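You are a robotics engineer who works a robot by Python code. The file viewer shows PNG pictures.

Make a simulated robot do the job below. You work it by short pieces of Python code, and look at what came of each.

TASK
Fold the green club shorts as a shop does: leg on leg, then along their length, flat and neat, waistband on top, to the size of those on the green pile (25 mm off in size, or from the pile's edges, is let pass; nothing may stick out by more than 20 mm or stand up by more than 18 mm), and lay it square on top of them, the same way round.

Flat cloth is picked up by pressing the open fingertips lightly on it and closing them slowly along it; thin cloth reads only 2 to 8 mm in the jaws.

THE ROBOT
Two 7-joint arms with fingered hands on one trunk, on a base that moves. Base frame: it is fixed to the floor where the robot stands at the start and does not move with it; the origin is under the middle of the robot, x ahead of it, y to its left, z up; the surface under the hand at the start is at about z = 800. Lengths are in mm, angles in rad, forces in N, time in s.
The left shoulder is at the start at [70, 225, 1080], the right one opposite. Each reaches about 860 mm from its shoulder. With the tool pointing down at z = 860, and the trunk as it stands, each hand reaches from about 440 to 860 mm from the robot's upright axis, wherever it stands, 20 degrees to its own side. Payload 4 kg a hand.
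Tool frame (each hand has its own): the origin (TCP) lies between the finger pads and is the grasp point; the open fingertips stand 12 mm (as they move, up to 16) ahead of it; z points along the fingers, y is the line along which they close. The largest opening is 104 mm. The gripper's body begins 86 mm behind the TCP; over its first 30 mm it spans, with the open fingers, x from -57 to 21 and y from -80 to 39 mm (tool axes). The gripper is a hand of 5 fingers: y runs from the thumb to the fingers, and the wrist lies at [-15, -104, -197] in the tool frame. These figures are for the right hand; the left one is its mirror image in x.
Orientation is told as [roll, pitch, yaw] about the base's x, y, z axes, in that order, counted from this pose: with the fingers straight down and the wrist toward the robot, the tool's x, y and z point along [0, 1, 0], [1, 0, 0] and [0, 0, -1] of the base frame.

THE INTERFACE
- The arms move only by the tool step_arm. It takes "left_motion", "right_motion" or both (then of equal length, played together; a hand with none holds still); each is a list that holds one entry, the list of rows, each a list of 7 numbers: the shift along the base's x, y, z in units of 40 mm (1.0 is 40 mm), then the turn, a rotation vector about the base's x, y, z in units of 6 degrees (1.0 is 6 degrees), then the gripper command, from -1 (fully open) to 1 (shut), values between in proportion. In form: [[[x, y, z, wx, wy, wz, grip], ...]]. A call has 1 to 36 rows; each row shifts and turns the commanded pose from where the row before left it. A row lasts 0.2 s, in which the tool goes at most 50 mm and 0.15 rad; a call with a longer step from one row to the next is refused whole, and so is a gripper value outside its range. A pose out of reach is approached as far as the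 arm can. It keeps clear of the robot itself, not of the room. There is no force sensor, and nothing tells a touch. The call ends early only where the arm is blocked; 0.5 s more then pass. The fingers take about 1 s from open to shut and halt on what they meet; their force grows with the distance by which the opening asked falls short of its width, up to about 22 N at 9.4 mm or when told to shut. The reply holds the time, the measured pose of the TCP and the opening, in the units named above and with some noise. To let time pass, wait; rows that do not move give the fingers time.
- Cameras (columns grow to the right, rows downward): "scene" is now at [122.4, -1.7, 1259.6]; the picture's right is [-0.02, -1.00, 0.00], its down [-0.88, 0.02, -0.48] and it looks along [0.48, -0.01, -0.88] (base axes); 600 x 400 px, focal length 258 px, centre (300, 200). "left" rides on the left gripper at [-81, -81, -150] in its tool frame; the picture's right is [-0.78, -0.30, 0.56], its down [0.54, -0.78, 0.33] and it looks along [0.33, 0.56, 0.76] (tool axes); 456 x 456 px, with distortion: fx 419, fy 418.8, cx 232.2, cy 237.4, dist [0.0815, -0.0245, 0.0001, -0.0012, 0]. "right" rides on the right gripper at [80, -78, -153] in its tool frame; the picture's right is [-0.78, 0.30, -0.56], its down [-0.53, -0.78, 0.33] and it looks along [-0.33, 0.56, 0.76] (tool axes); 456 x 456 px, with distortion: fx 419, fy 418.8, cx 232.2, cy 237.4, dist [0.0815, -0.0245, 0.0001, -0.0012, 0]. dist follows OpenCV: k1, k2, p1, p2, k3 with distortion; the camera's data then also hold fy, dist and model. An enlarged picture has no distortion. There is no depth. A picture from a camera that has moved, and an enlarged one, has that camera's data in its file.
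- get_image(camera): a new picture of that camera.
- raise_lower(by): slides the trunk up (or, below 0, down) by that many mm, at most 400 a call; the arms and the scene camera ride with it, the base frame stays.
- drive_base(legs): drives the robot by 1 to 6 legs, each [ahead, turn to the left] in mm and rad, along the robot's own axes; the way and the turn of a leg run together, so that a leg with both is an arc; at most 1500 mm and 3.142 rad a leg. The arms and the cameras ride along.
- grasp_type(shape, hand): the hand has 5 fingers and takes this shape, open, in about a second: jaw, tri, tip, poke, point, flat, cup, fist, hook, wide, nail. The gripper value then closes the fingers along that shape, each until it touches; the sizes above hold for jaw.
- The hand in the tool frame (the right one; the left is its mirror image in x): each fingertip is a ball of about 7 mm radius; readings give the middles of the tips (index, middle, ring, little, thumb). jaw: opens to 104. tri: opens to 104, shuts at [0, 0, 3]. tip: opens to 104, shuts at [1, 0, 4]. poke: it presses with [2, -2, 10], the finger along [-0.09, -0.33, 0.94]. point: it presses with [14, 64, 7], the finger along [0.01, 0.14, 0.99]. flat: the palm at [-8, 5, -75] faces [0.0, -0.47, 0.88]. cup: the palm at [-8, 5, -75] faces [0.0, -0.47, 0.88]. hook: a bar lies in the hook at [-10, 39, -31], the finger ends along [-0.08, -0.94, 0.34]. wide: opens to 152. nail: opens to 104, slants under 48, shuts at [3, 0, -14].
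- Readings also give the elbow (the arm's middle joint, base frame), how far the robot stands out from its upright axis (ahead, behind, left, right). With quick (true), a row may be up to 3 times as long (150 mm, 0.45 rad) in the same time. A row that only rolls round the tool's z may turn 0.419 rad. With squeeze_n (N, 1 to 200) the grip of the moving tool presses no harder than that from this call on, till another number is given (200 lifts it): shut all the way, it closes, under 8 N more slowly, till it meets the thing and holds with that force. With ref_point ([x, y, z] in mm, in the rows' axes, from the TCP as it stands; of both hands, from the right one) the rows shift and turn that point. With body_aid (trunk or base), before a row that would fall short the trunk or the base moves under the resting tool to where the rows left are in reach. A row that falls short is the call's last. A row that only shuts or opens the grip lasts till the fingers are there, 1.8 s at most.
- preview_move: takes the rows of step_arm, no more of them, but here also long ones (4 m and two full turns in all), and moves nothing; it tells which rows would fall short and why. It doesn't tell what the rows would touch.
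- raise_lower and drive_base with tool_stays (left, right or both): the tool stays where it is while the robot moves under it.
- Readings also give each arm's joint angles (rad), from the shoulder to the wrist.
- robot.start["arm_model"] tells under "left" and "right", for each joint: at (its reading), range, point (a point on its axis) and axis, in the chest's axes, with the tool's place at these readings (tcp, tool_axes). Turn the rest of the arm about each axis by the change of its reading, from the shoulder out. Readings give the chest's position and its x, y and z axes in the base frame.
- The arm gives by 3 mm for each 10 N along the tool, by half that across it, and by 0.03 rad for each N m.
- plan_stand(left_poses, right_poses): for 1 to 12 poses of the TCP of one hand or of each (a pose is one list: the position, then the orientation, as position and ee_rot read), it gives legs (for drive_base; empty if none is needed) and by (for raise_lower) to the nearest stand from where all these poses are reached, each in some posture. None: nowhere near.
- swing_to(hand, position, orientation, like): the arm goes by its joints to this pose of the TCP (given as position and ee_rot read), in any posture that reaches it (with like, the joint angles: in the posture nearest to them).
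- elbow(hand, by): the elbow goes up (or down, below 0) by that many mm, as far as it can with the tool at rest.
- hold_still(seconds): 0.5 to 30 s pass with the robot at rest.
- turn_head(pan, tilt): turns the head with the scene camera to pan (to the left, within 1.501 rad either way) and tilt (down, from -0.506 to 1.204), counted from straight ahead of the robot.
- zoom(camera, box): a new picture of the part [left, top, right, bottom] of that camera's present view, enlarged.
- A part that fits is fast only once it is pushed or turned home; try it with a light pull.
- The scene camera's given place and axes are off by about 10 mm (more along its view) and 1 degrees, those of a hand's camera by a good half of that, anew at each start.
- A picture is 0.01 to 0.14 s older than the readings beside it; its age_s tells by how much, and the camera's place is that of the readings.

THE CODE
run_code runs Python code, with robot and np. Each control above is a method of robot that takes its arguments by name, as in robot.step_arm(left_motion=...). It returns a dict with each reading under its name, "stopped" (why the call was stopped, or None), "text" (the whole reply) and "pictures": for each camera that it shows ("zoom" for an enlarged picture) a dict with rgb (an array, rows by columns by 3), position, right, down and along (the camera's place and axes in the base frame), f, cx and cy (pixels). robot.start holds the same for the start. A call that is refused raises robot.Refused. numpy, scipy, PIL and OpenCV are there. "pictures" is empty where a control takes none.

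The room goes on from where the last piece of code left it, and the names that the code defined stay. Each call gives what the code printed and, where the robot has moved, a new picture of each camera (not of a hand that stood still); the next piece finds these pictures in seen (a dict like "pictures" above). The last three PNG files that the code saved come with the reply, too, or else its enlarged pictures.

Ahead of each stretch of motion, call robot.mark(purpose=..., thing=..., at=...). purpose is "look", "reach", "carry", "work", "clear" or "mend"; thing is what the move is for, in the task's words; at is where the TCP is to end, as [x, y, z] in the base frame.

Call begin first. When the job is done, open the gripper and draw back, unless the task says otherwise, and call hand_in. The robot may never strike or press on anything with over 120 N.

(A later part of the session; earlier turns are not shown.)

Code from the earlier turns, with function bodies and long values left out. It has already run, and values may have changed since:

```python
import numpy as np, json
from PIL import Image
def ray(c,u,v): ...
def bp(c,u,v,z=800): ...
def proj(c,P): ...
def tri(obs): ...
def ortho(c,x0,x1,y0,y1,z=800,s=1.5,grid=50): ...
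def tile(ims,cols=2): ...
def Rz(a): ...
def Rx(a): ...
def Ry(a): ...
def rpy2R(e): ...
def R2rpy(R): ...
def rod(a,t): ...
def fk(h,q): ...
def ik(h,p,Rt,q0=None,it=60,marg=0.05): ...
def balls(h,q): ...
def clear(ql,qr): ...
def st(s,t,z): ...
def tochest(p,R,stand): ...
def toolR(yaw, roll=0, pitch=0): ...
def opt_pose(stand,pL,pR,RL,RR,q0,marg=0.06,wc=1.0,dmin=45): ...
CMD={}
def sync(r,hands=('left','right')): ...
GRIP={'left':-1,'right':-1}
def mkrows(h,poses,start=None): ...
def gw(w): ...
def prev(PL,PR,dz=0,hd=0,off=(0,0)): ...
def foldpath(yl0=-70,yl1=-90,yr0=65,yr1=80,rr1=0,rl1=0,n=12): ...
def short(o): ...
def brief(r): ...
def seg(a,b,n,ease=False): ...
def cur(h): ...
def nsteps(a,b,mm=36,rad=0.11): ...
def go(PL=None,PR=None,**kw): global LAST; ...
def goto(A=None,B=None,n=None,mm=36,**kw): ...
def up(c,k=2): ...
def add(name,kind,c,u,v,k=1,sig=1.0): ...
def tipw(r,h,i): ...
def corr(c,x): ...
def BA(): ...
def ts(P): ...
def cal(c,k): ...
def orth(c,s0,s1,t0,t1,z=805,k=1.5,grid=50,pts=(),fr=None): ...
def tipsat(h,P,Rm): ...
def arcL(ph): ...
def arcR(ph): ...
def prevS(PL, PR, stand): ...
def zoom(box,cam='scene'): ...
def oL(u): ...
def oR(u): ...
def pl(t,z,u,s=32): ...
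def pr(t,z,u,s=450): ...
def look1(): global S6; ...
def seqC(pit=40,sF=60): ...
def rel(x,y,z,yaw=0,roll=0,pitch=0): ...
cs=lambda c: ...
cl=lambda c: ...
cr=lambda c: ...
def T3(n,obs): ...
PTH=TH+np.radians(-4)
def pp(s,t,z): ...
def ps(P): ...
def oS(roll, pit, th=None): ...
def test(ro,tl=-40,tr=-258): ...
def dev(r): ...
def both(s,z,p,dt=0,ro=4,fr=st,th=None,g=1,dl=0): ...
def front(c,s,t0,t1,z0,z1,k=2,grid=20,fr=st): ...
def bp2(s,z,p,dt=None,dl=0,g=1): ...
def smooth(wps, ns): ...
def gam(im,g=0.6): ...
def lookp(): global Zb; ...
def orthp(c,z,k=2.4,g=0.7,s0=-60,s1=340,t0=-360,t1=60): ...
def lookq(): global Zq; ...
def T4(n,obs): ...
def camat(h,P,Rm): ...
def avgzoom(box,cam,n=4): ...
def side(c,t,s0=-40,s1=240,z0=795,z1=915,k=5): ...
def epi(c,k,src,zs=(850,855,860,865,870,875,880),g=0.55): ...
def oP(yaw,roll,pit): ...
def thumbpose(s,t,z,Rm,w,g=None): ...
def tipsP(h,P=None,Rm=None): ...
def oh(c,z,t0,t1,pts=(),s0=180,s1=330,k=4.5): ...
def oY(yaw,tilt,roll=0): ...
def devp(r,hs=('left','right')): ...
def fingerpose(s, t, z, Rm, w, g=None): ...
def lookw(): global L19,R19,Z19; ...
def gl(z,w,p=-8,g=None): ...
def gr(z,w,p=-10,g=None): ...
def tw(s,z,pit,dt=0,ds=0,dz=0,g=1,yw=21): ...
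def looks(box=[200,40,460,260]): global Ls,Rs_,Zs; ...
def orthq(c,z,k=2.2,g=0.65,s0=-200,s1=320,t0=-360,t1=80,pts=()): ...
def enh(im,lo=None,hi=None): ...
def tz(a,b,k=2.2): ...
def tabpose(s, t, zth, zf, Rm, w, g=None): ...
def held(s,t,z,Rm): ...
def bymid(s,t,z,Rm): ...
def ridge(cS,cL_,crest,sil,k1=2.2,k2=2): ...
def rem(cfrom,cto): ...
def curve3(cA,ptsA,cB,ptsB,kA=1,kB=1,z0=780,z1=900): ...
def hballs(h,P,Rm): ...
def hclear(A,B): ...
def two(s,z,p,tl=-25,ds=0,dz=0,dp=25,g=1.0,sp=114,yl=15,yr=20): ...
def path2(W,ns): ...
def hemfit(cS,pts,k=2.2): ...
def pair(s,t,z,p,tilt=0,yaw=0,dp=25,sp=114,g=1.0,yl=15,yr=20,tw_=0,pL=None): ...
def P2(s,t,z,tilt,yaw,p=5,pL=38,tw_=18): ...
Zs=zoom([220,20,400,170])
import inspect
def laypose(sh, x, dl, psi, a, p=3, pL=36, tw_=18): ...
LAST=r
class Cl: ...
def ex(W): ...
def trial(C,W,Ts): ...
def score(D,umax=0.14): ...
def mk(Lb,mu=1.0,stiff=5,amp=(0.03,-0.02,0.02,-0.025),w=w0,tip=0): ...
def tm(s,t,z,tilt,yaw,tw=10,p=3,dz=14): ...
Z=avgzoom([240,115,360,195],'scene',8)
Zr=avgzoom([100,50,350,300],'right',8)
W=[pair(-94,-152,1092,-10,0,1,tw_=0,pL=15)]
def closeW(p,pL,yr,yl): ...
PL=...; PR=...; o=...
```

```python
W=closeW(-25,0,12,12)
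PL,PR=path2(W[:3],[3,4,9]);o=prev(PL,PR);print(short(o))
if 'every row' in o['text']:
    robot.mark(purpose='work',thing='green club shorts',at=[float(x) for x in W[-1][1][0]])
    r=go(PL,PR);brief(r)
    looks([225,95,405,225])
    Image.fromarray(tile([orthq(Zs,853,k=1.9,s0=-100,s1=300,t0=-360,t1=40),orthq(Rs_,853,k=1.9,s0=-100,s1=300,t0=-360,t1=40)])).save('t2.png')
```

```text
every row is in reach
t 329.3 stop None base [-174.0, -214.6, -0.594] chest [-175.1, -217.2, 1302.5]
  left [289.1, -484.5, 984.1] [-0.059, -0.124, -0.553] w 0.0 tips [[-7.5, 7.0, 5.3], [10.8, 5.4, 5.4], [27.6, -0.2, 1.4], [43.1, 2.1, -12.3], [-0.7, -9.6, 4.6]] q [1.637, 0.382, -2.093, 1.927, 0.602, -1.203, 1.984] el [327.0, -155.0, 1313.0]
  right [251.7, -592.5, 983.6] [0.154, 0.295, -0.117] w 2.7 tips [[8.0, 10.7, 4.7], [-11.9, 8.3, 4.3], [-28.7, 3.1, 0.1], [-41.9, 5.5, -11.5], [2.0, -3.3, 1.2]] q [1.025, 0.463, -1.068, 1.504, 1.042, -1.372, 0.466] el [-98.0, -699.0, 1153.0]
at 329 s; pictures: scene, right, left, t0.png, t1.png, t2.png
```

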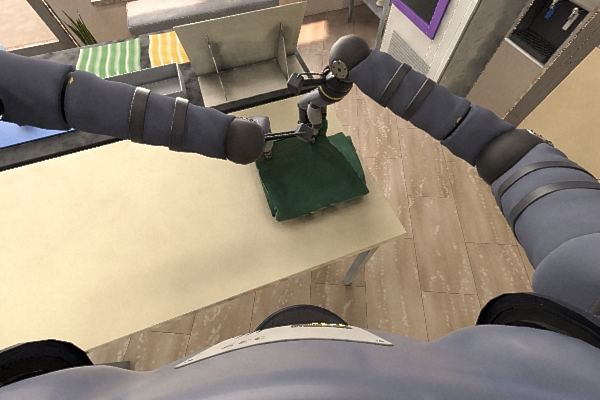

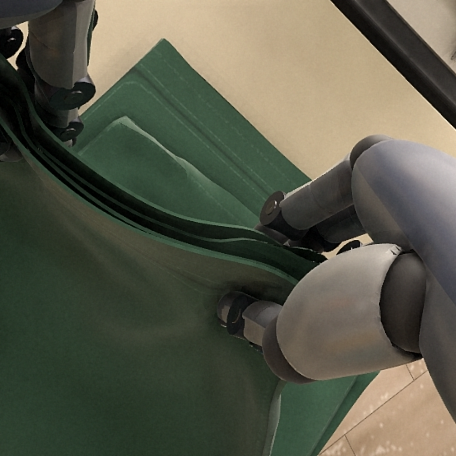

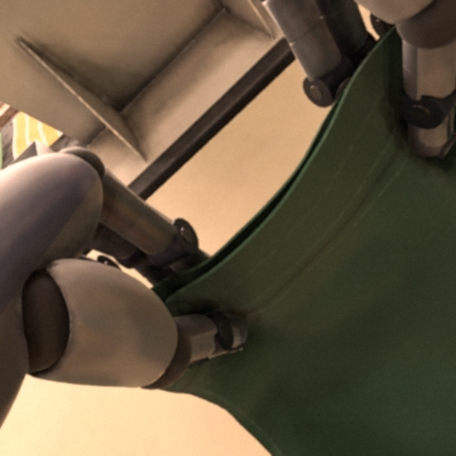

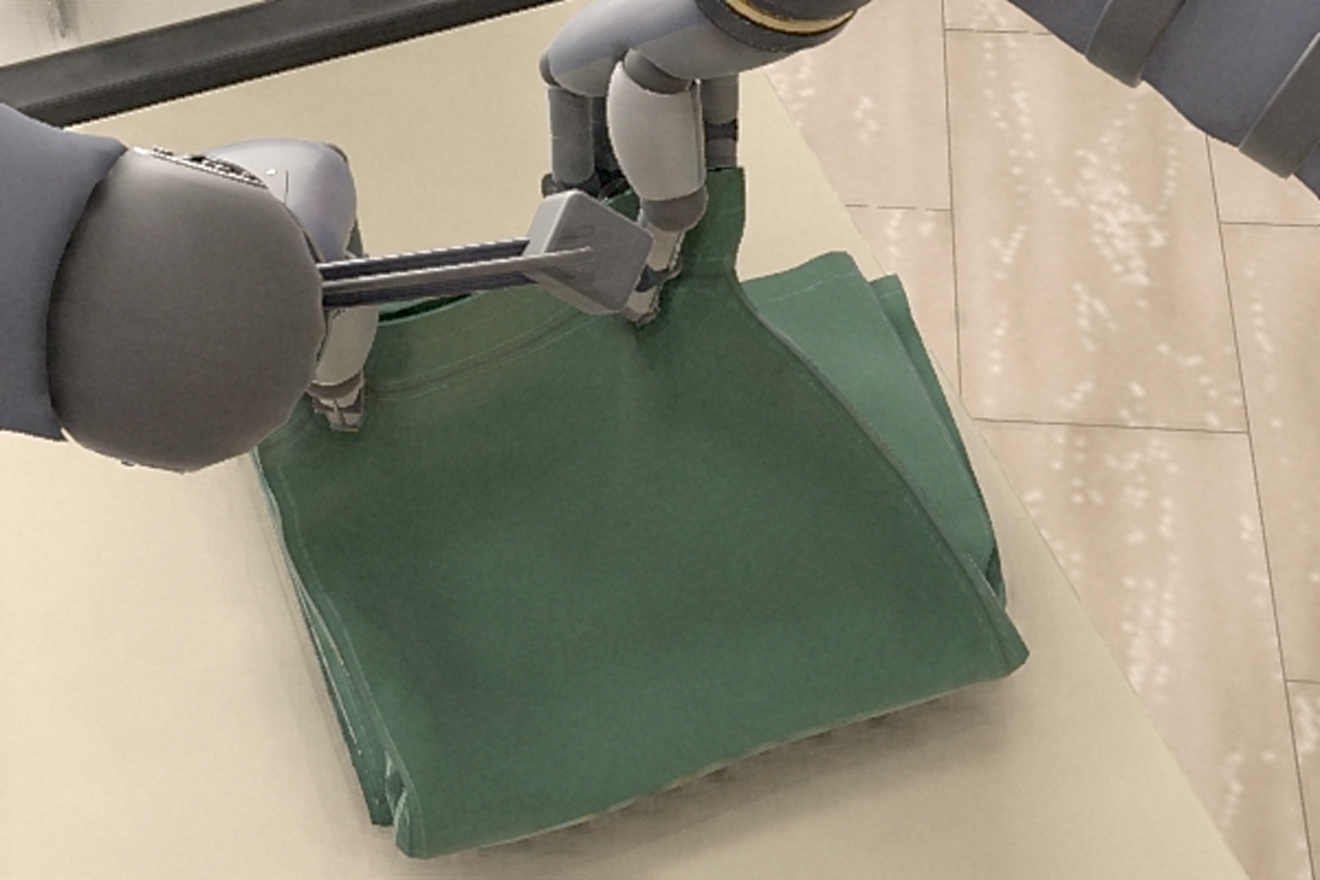

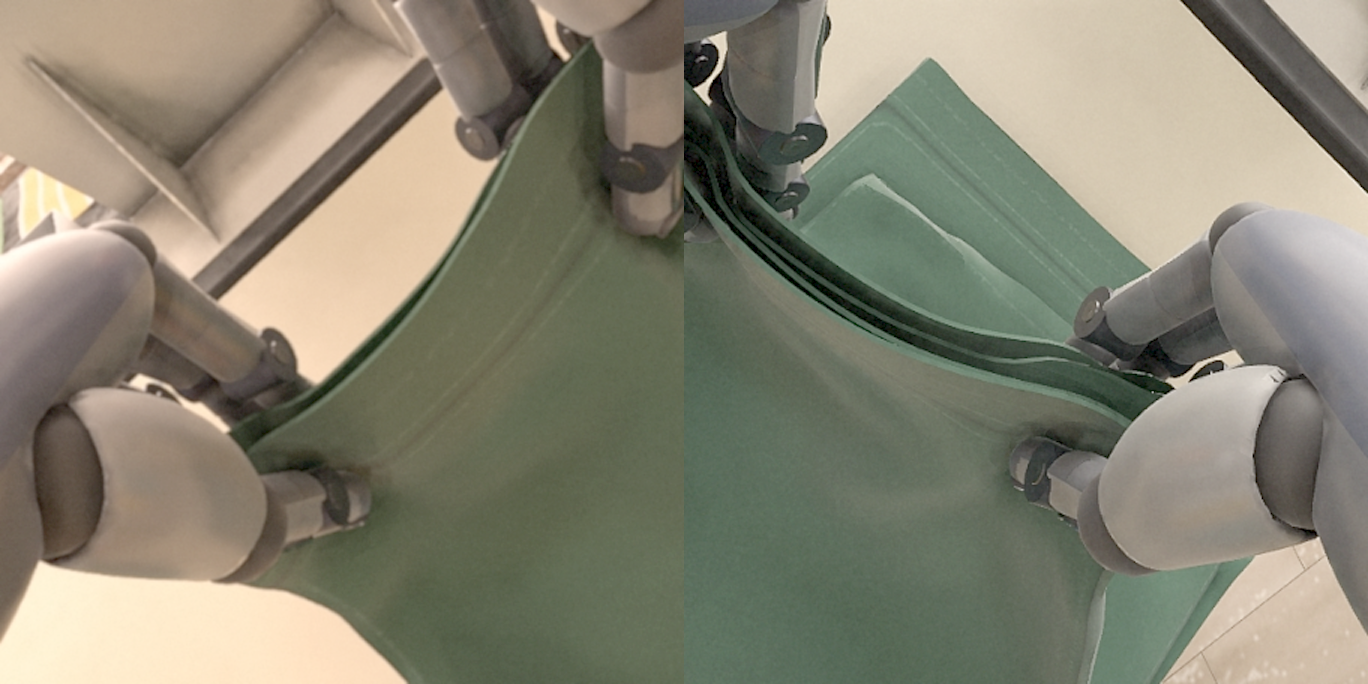

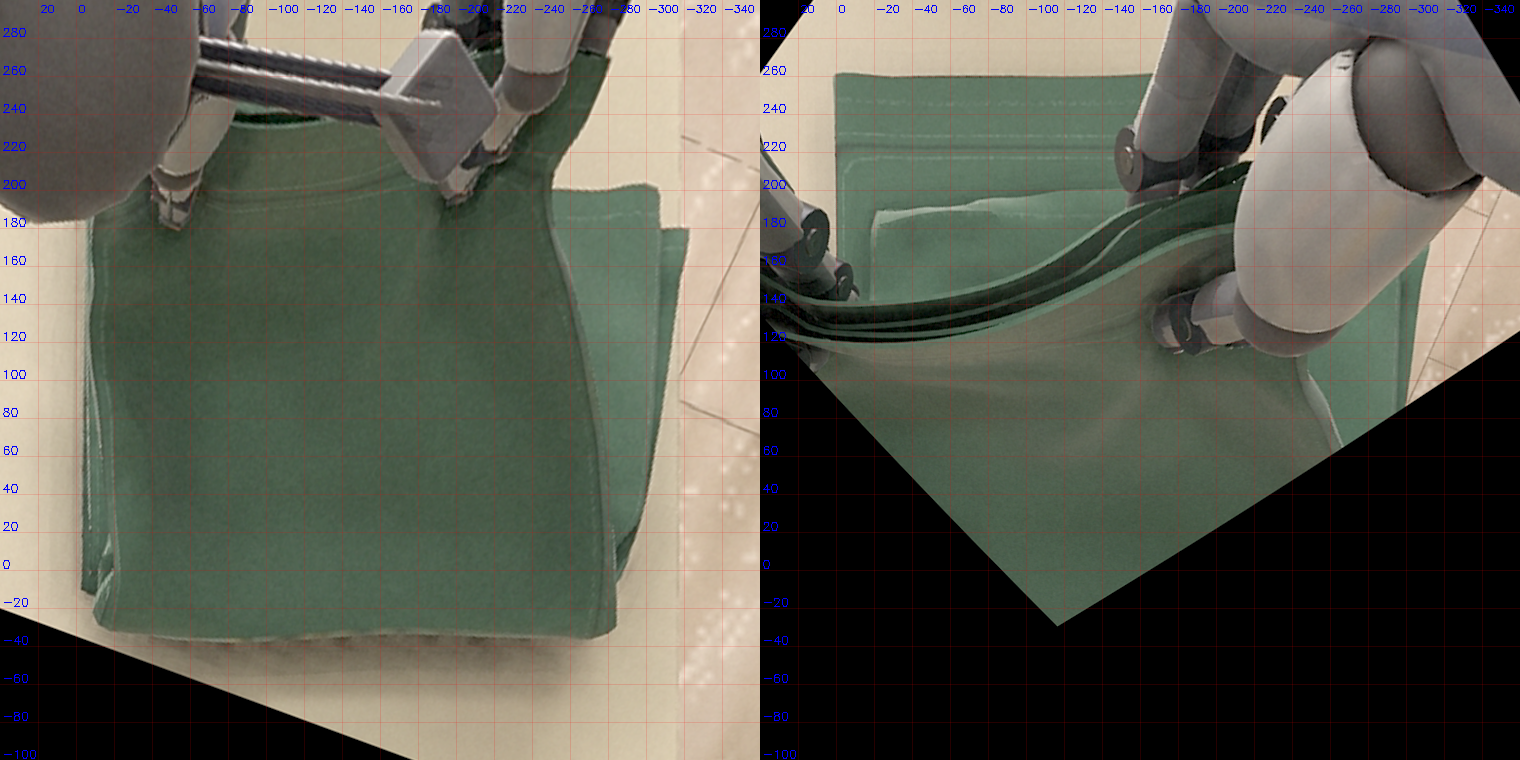

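```python
x,y,h0=LAST['robot x, y, heading']
for dz in(-100,-150,-200):
  for p,pL in((-35,-10),(-28,-3)):
    W=closeW(p,pL,12,12)[3:]+[pair(260,-146,885,p,0,0,pL=pL,yr=12,yl=12)]
    PL,PR=path2(W,[6,6,3]);o=prevS(PL,PR,(x,y,h0,1302+dz));print(dz,p,short(o))
```

```text
-100 -35 right hand would fall short: row 10, 11, 12, 13, 14, 15 (row 10: the arm is stretched; short by 6.0 mm and 0.0 rad; no clear posture reaches the last pose from here; it d
-100 -28 right hand would fall short: row 13, 14, 15 (row 13: the arm is stretched; short by 9.0 mm and 0.0 rad; no clear posture reaches the last pose from here; it does with the
-150 -35 right hand would fall short: row 11, 12, 13, 14, 15 (row 11: the arm is stretched; short by 8.0 mm and 0.0 rad; no clear posture reaches the last pose from here; it does 
-150 -28 right hand would fall short: row 13, 14, 15 (row 13: the arm is stretched; short by 3.0 mm and 0.0 rad; no clear posture reaches the last pose from here; it does with the
-200 -35 right hand would fall short: row 11, 12, 13, 14, 15 (row 11: the arm is stretched; short by 6.0 mm and 0.0 rad; no clear posture reaches the last pose from here; it does 
-200 -28 right hand would fall short: row 14, 15 (row 14: the arm is stretched; short by 16.0 mm and 0.0 rad; no clear posture reaches the last pose from here; it does with the ba
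at 330 s; pictures: scene
```

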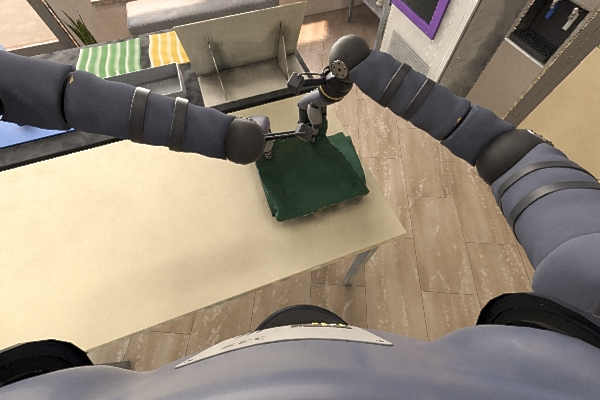

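```python
r=robot.raise_lower(by=-100,tool_stays='both');LAST=r;sync(r);GRIP['left']=1.0;GRIP['right']=1.0;brief(r)
print(ps(CMD['left'][0]),ps(CMD['right'][0]))
W=[pair(165,-146,925,-22,0,0,pL=3,yr=12,yl=12),pair(208,-146,882,-24,0,0,pL=1,yr=12,yl=12)]
PL,PR=path2(W,[6,6]);o=prev(PL,PR);print(short(o))
if 'every row' in o['text']:
    r=go(PL,PR);brief(r)
    looks([225,60,425,210])
    Image.fromarray(tile([orthq(Zs,857,k=1.9,s0=-100,s1=300,t0=-360,t1=40),orthq(Rs_,857,k=1.9,s0=-100,s1=300,t0=-360,t1=40)])).save('t2.png')
    print(np.round(tipsP('left')).tolist(),np.round(tipsP('right')).tolist())
```

```text
t 332.4 stop None base [-174.0, -214.6, -0.594] chest [-175.2, -217.1, 1200.6]
  left [288.5, -484.9, 985.3] [-0.059, -0.126, -0.553] w 0.0 tips [[-7.5, 7.0, 5.3], [10.8, 5.4, 5.4], [27.6, -0.2, 1.4], [43.1, 2.1, -12.3], [-0.7, -9.6, 4.6]] q [1.84, 0.435, -1.976, 2.016, 0.853, -1.253, 1.855] el [324.0, -134.0, 1275.0]
  right [251.5, -592.9, 985.1] [0.152, 0.293, -0.119] w 2.7 tips [[8.0, 10.7, 4.7], [-11.9, 8.3, 4.3], [-28.7, 3.1, 0.1], [-41.9, 5.5, -11.5], [2.0, -3.3, 1.2]] q [1.187, 0.463, -1.004, 1.559, 1.155, -1.557, 0.518] el [-81.0, -711.0, 1097.0]
[ 98.68194489 -30.38085177 985.3       ] [  99.85535051 -144.5369866   985.1       ]
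every row is in reach
t 335.9 stop None base [-174.0, -214.6, -0.594] chest [-175.7, -217.0, 1201.7]
  left [390.8, -522.4, 881.1] [-0.086, -0.031, -0.546] w 0.0 tips [[-7.5, 7.0, 5.3], [10.8, 5.4, 5.4], [27.6, -0.2, 1.4], [43.1, 2.1, -12.3], [-0.7, -9.6, 4.6]] q [1.62, 0.374, -2.049, 1.503, 0.881, -0.888, 1.606] el [326.0, -158.0, 1208.0]
  right [352.2, -630.2, 881.9] [0.176, 0.391, -0.113] w 2.7 tips [[8.0, 10.7, 4.7], [-11.9, 8.3, 4.3], [-28.7, 3.1, 0.1], [-41.9, 5.5, -11.5], [2.0, -3.3, 1.2]] q [1.25, 0.065, -1.052, 0.627, 1.133, -1.321, 0.065] el [17.0, -623.0, 1107.0]
[[213.0, -41.0, 877.0], [215.0, -23.0, 875.0], [213.0, -5.0, 877.0], [218.0, 11.0, 890.0], [198.0, -31.0, 876.0]] [[214.0, -136.0, 875.0], [215.0, -156.0, 873.0], [214.0, -173.0, 876.0], [223.0, -187.0, 883.0], [203.0, -145.0, 882.0]]
at 336 s; pictures: scene, right, left, t0.png, t1.png, t2.png
```

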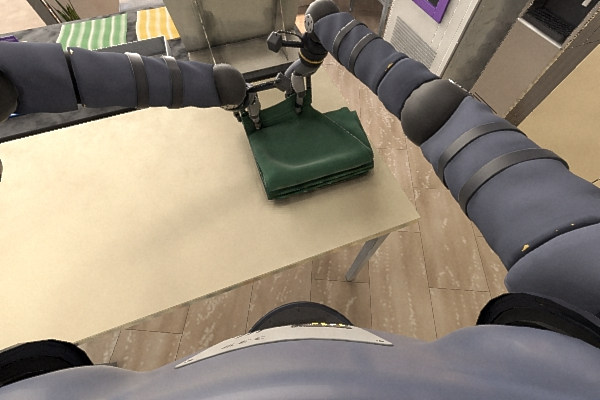

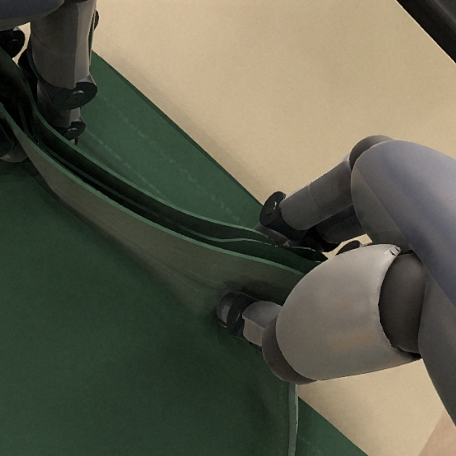

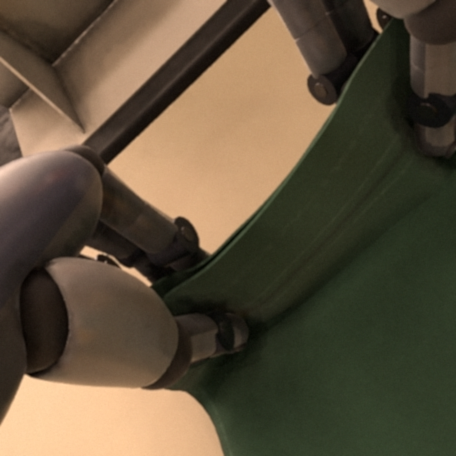

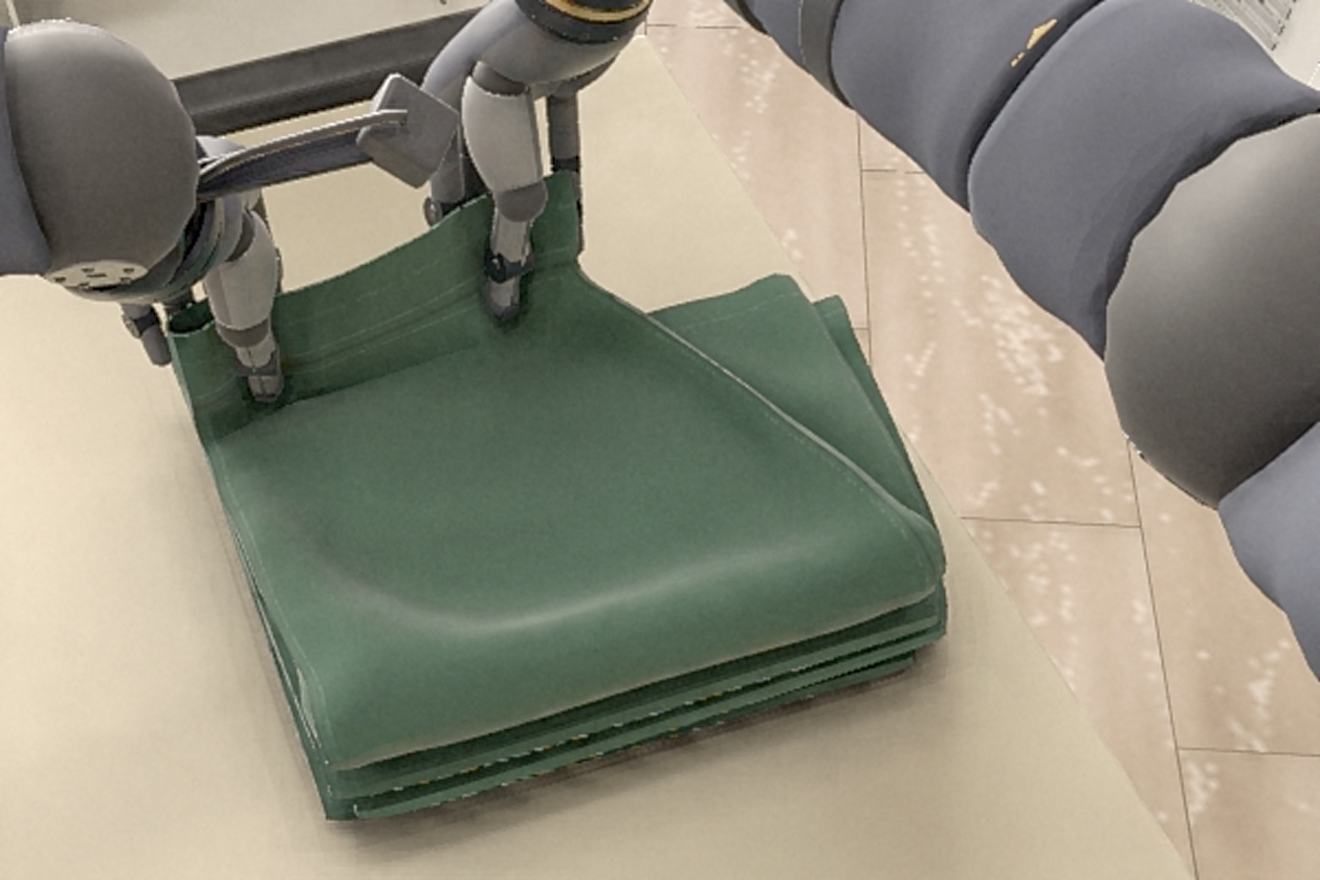

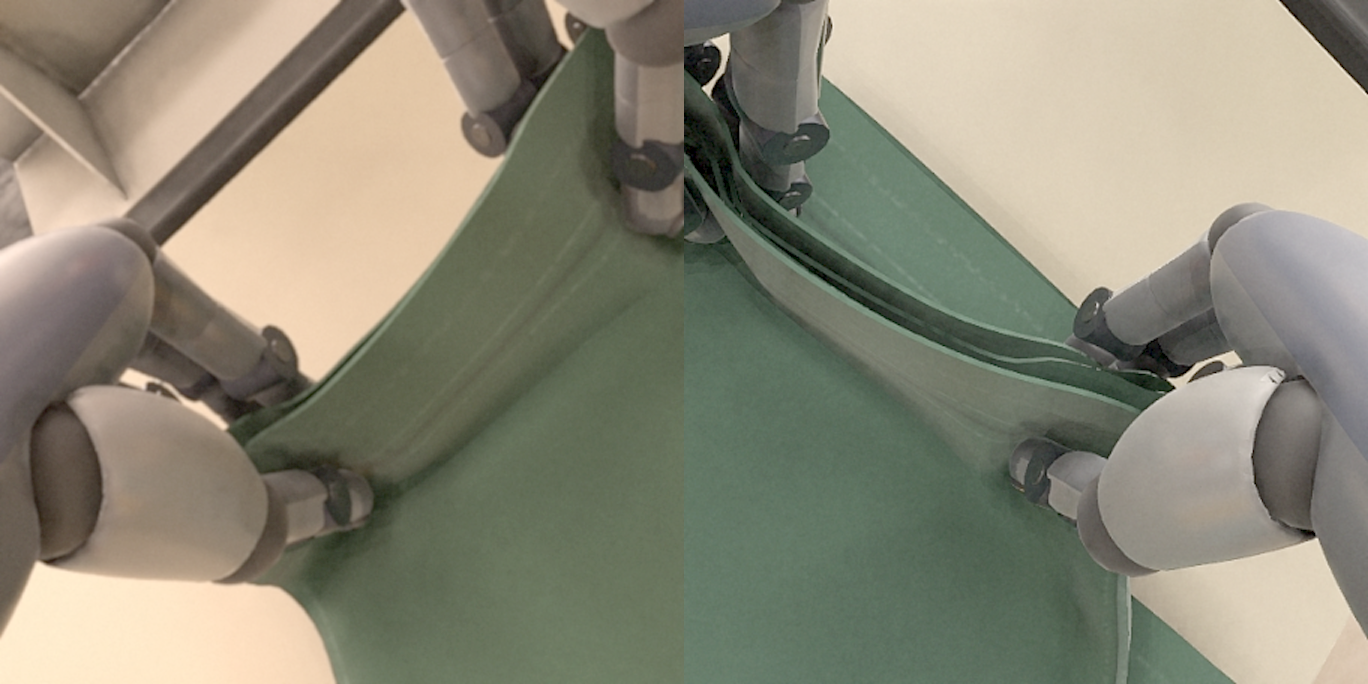

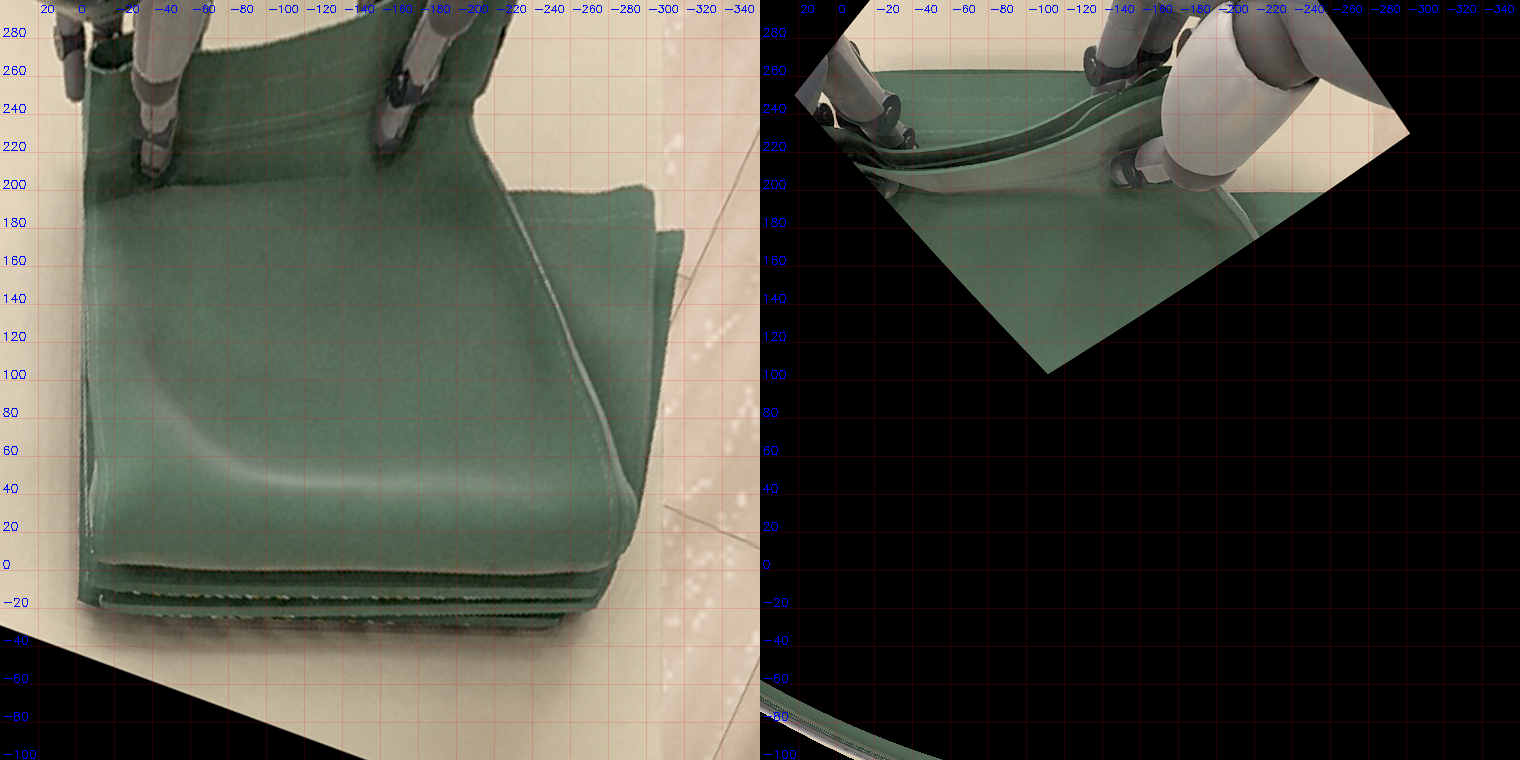

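```python
WR=[thumbpose(205,-145,878,oP(12,5,-12),22),thumbpose(213,-146,870,oP(12,4,2),62),thumbpose(250,-150,866,oP(12,2,10),90)]
WL=[thumbpose(200,-31,875,oP(-12,-5,12),22),thumbpose(210,-31,869,oP(-12,-4,26),62),thumbpose(248,-28,866,oP(-12,-2,33),90)]
PL,PR=path2(list(zip(WL,WR)),[3,3,5]);o=prev(PL,PR);print(short(o),[hclear(a,b)[0] for a,b in zip(PL,PR)])
for P,Rm,g in PR:
    w=52*(1-g);print(np.round(ps(P+Rm@np.array([0,-(w/2+7),3.]))),np.round(ps(P+Rm@np.array([-11,w/2+7,4.]))),round(w))
if 'every row' in o['text']:
    robot.mark(purpose='work',thing='green club shorts',at=[float(x) for x in PR[-1][0]])
    r=go(PL,PR);brief(r)
    looks([225,60,425,210])
    Image.fromarray(tile([orthq(Zs,857,k=1.9,s0=-100,s1=300,t0=-360,t1=40),orthq(Rs_,857,k=1.9,s0=-100,s1=300,t0=-360,t1=40)])).save('t2.png')
    print(np.round(tipsP('left')).tolist(),np.round(tipsP('right')).tolist())
```

```text
every row is in reach [31, 30, 30, 29, 27, 24, 23, 22, 21, 20, 19]
[ 201. -147.  881.] [ 222. -153.  872.] 7
[ 203. -146.  880.] [ 231. -151.  870.] 15
[ 205. -145.  878.] [ 241. -148.  869.] 22
[ 206. -145.  876.] [ 256. -145.  869.] 35
[ 209. -145.  873.] [ 273. -143.  869.] 49
[ 213. -146.  870.] [ 290. -141.  872.] 62
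[ 220. -146.  869.] [ 302. -140.  873.] 68
[ 227. -147.  868.] [ 314. -139.  875.] 73
[ 234. -147.  867.] [ 327. -139.  877.] 79
[ 242. -149.  866.] [ 340. -139.  880.] 84
[ 250. -150.  866.] [ 353. -139.  883.] 90
t 339.3 stop None base [-174.0, -214.6, -0.594] chest [-175.4, -216.8, 1202.4]
  left [465.2, -555.5, 894.6] [0.101, -0.566, -0.59] w 90.0 tips [[-6.1, 52.4, 4.3], [10.9, 50.9, 3.7], [28.8, 51.9, 1.0], [42.1, 51.3, -15.9], [-0.1, -52.9, 2.9]] q [1.511, 0.269, -2.128, 1.375, 0.178, -1.072, 1.953] el [314.0, -190.0, 1173.0]
  right [441.8, -655.1, 876.7] [-0.002, -0.176, -0.127] w 89.4 tips [[6.0, 52.4, 4.2], [-10.8, 51.5, 4.6], [-28.7, 51.7, -0.3], [-42.9, 53.3, -17.6], [0.1, -54.0, 2.2]] q [1.122, 0.122, -1.059, 0.808, 0.829, -0.744, 0.159] el [-6.0, -630.0, 1068.0]
[[333.0, -55.0, 919.0], [335.0, -38.0, 920.0], [337.0, -21.0, 924.0], [330.0, -7.0, 939.0], [247.0, -27.0, 864.0]] [[350.0, -123.0, 882.0], [353.0, -139.0, 881.0], [356.0, -157.0, 886.0], [357.0, -171.0, 903.0], [248.0, -151.0, 865.0]]
at 339 s; pictures: scene, right, left, t0.png, t1.png, t2.png
```

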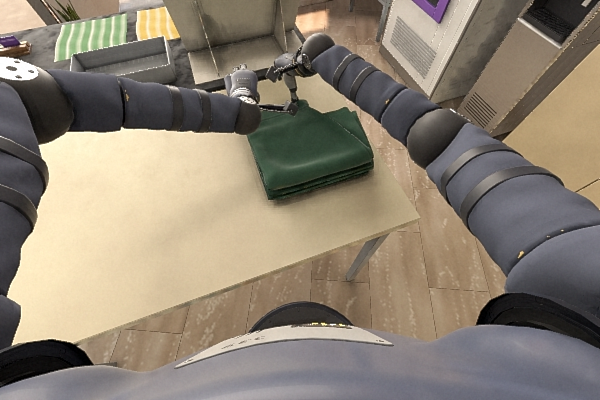

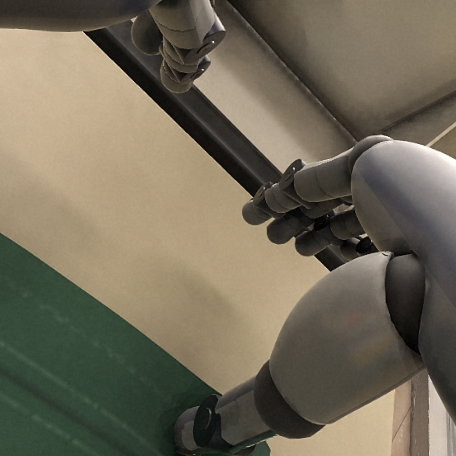

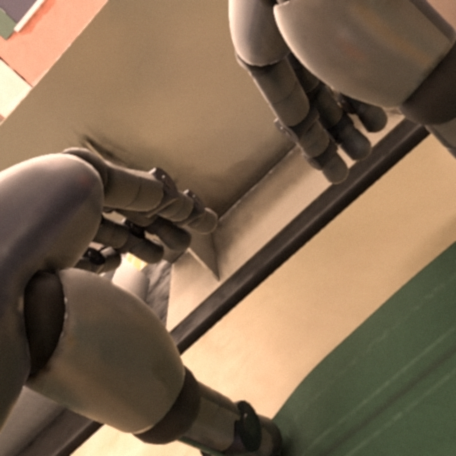

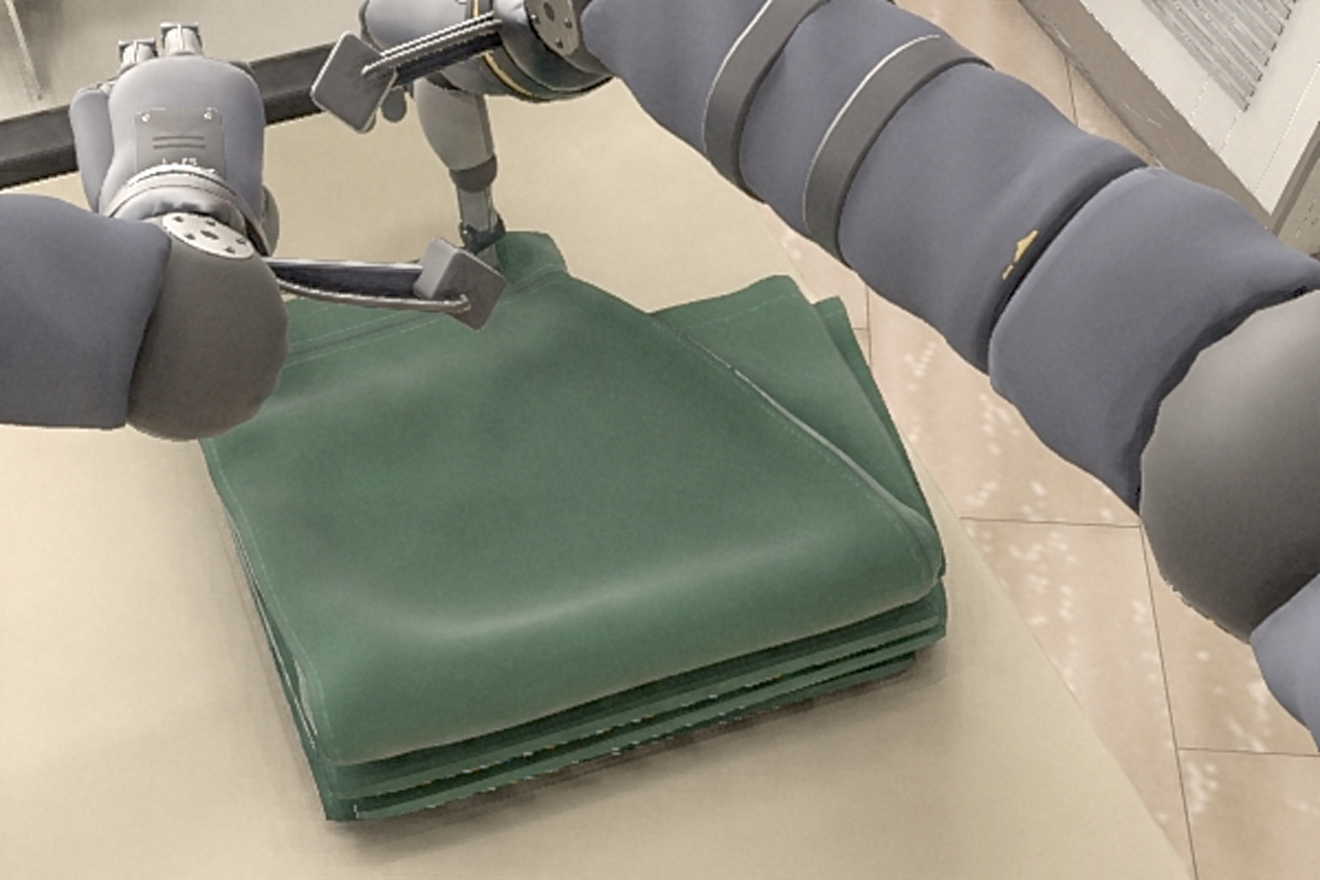

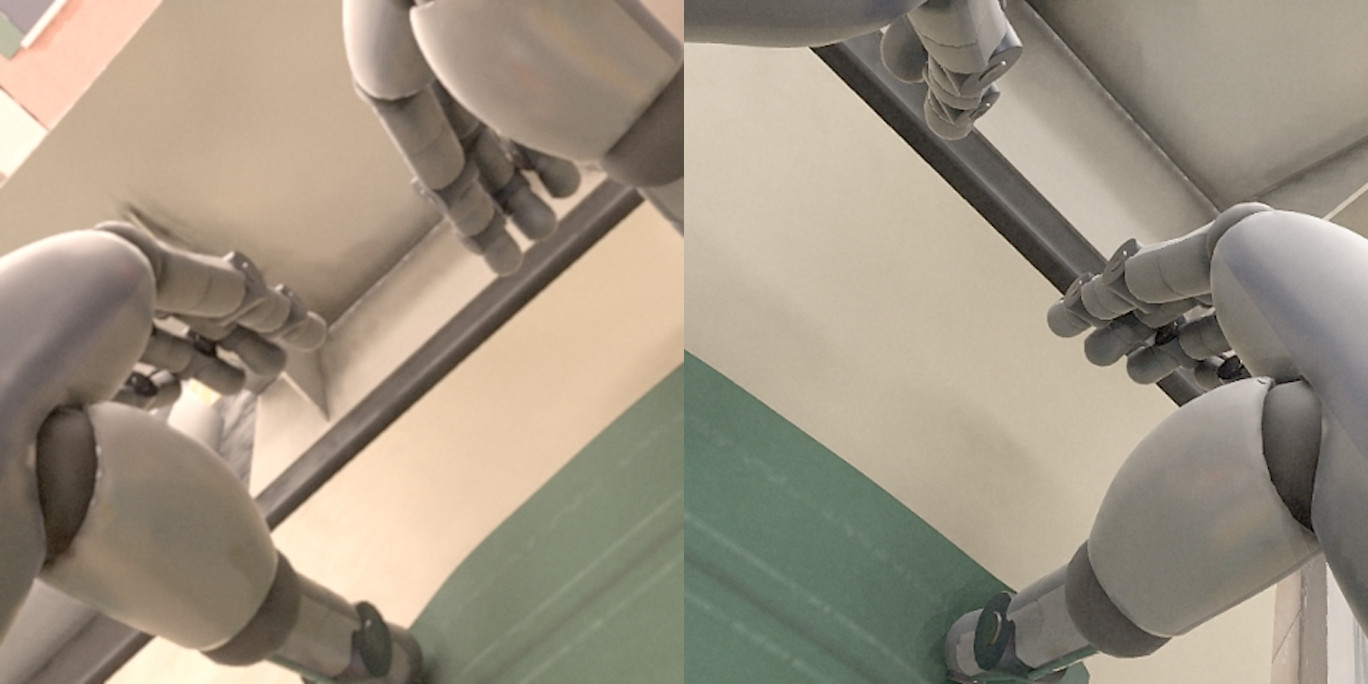

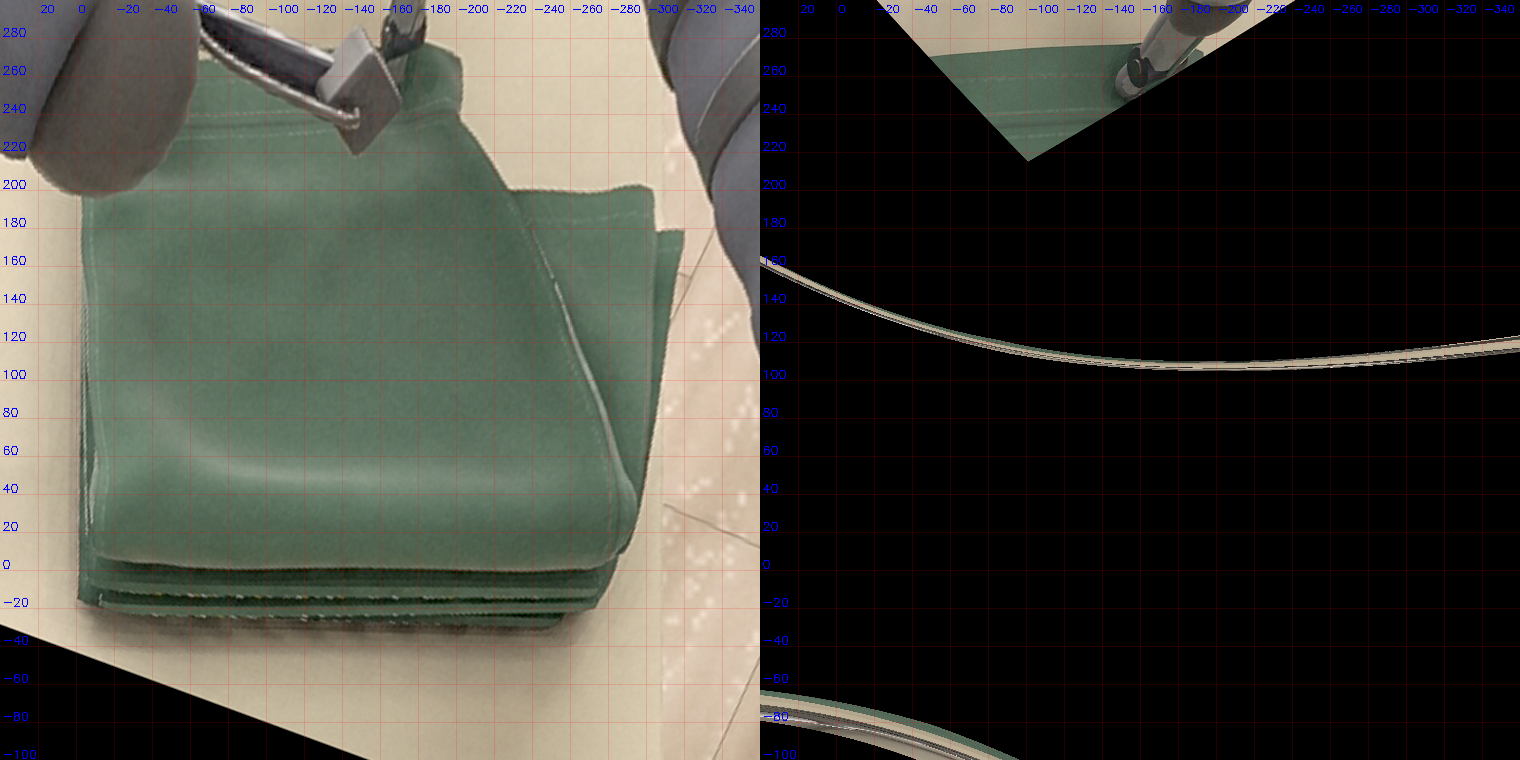

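```python
def flatpose(h,s,t,z,yaw,pit,roll=0,g=-1.0,tip=(-8,106,-19)):
    Rm=oY(yaw,pit,roll);v=np.array(tip,float)*([-1,1,1] if h=='left' else [1,1,1])
    return (pp(s,t,z)-Rm@v,Rm,g)
def up_(h,dz,ds=0,dt=0,g=None):
    P,Rm,g0=cur(h);return (P+pp(ds,dt,0)-pp(0,0,0)+[0,0,dz],Rm,g0 if g is None else g)
for yl,yr,pit in((-30,30,22),(-45,45,22),(-60,60,22),(-75,60,22)):
    HL=flatpose('left',45,-80,945,yl,pit);HR=flatpose('right',45,-205,945,yr,pit)
    PL,PR=path2([(up_('left',50,0,8),up_('right',50,0,-8)),(HL,HR),(flatpose('left',45,-80,868,yl,pit),flatpose('right',45,-205,868,yr,pit))],[3,12,4]);o=prev(PL,PR)
    print(yl,yr,np.round(ps(HL[0])),np.round(ps(HR[0])),min(hclear(a,b)[0] for a,b in zip(PL,PR)),short(o))
x,y,h0=LAST['robot x, y, heading'];print(ps(np.array([x,y,0])),np.degrees(h0-PTH));print([ (k,v) for k,v in LAST.items() if 'stand' in k or 'out' in k])
```

```text
-30 30 [-38. -41. 888.] [ -38. -244.  888.] 7 every row is in reach
-45 45 [-25. -21. 888.] [ -25. -264.  888.] 11 every row is in reach
-60 60 [ -8.  -5. 888.] [  -8. -280.  888.] 14 every row is in reach
-75 60 [ 14.   6. 888.] [  -8. -280.  888.] 16 every row is in reach
[-427.51773879   70.02947087    0.        ] -14.5336930307709
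[("left joints allow a turn about the tool's z of", [2.443, -1.222]), ("right joints allow a turn about the tool's z of", [1.222, -0.349]), ('stands out', [830.0, 270.0, 380.0, 330.0])]
at 339 s; pictures: scene
```

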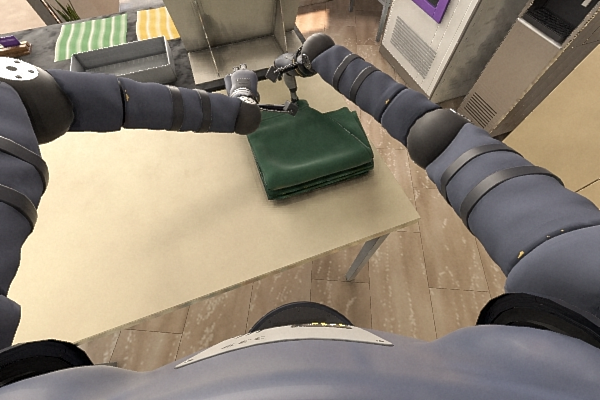

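```python
HL=flatpose('left',60,-40,1020,-40,22);HR=flatpose('right',60,-250,1020,40,22)
PL,PR=path2([(up_('left',45,0,8),up_('right',45,0,-8)),(HL,HR)],[3,10]);o=prev(PL,PR)
print(min(hclear(a,b)[0] for a,b in zip(PL,PR)),short(o))
if 'every row' in o['text']:
    robot.mark(purpose='reach',thing='fold of the green club shorts',at=[float(x) for x in PR[-1][0]])
    r=go(PL,PR);brief(r)
    looks([215,75,405,215])
    Image.fromarray(tile([orthq(c,860,k=1.4,s0=-60,s1=310,t0=-345,t1=30) for c in(Zs,Ls,Rs_)],3)).save('t2.png')
```

```text
13 every row is in reach
Traceback (most recent call last):
  File "code179", line 7, in <module>
    r=go(PL,PR);brief(r)
  File "code9", line 20, in go
    r=robot.step_arm(**kw);LAST=r
Refused: row 11 steps farther than a row can; nothing moved
at 339 s; pictures: scene
```

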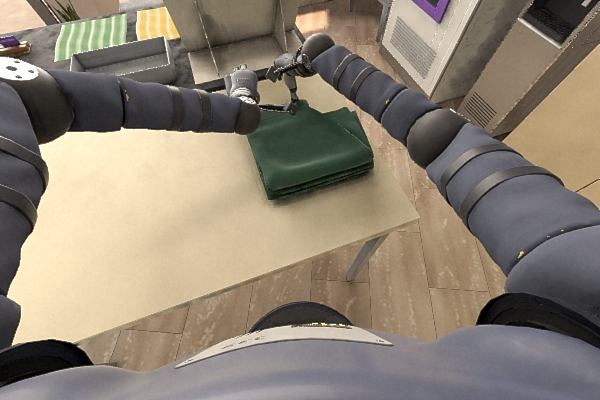

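```python
HL=flatpose('left',60,-40,1020,-40,22);HR=flatpose('right',60,-250,1020,40,22)
a=up_('left',50,-5,22);b=up_('right',50,-5,-22)
PL,PR=path2([(a,b),(HL,HR)],[4,13]);o=prev(PL,PR)
print([hclear(a,b)[0] for a,b in zip(PL,PR)],short(o),max(np.linalg.norm(P[i+1][0]-P[i][0]) for P in(PL,PR) for i in range(len(P)-1)))
print(np.round([ps(p[0]) for p in PL[:4]]))
if 'every row' in o['text']:
    r=go(PL,PR);brief(r)
    looks([215,75,405,215])
    Image.fromarray(tile([orthq(c,860,k=1.4,s0=-60,s1=310,t0=-345,t1=30) for c in(Zs,Ls,Rs_)],3)).save('t2.png')
```

```text
[17, 16, 16, 18, 24, 36, 53, 74, 96, 121, 146, 172, 199, 220, 234, 247, 261] every row is in reach 42.604900688459004
[[289. -34. 912.]
 [288. -28. 928.]
 [286. -23. 940.]
 [284. -17. 947.]]
t 343.2 stop None base [-174.0, -214.6, -0.594] chest [-176.1, -216.8, 1202.8]
  left [195.6, -407.3, 960.9] [-0.007, -0.388, -1.037] w 99.0 tips [[-6.1, 58.9, 2.8], [10.3, 58.8, 4.0], [27.9, 57.8, 0.0], [43.1, 56.5, -19.1], [-0.4, -59.0, 2.1]] q [1.733, 0.639, -2.204, 2.512, 0.096, -1.271, 1.89] el [337.0, -69.0, 1236.0]
  right [90.6, -702.7, 961.3] [-0.003, -0.387, 0.36] w 97.5 tips [[6.0, 54.0, 4.6], [-11.3, 58.8, 3.7], [-27.3, 59.1, 0.8], [-43.7, 56.9, -18.7], [0.2, -58.9, 2.8]] q [0.522, 1.328, -0.696, 1.955, 1.963, -0.613, -0.782] el [-371.0, -739.0, 1131.0]
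at 343 s; pictures: scene, right, left, t0.png, t1.png, t2.png
```

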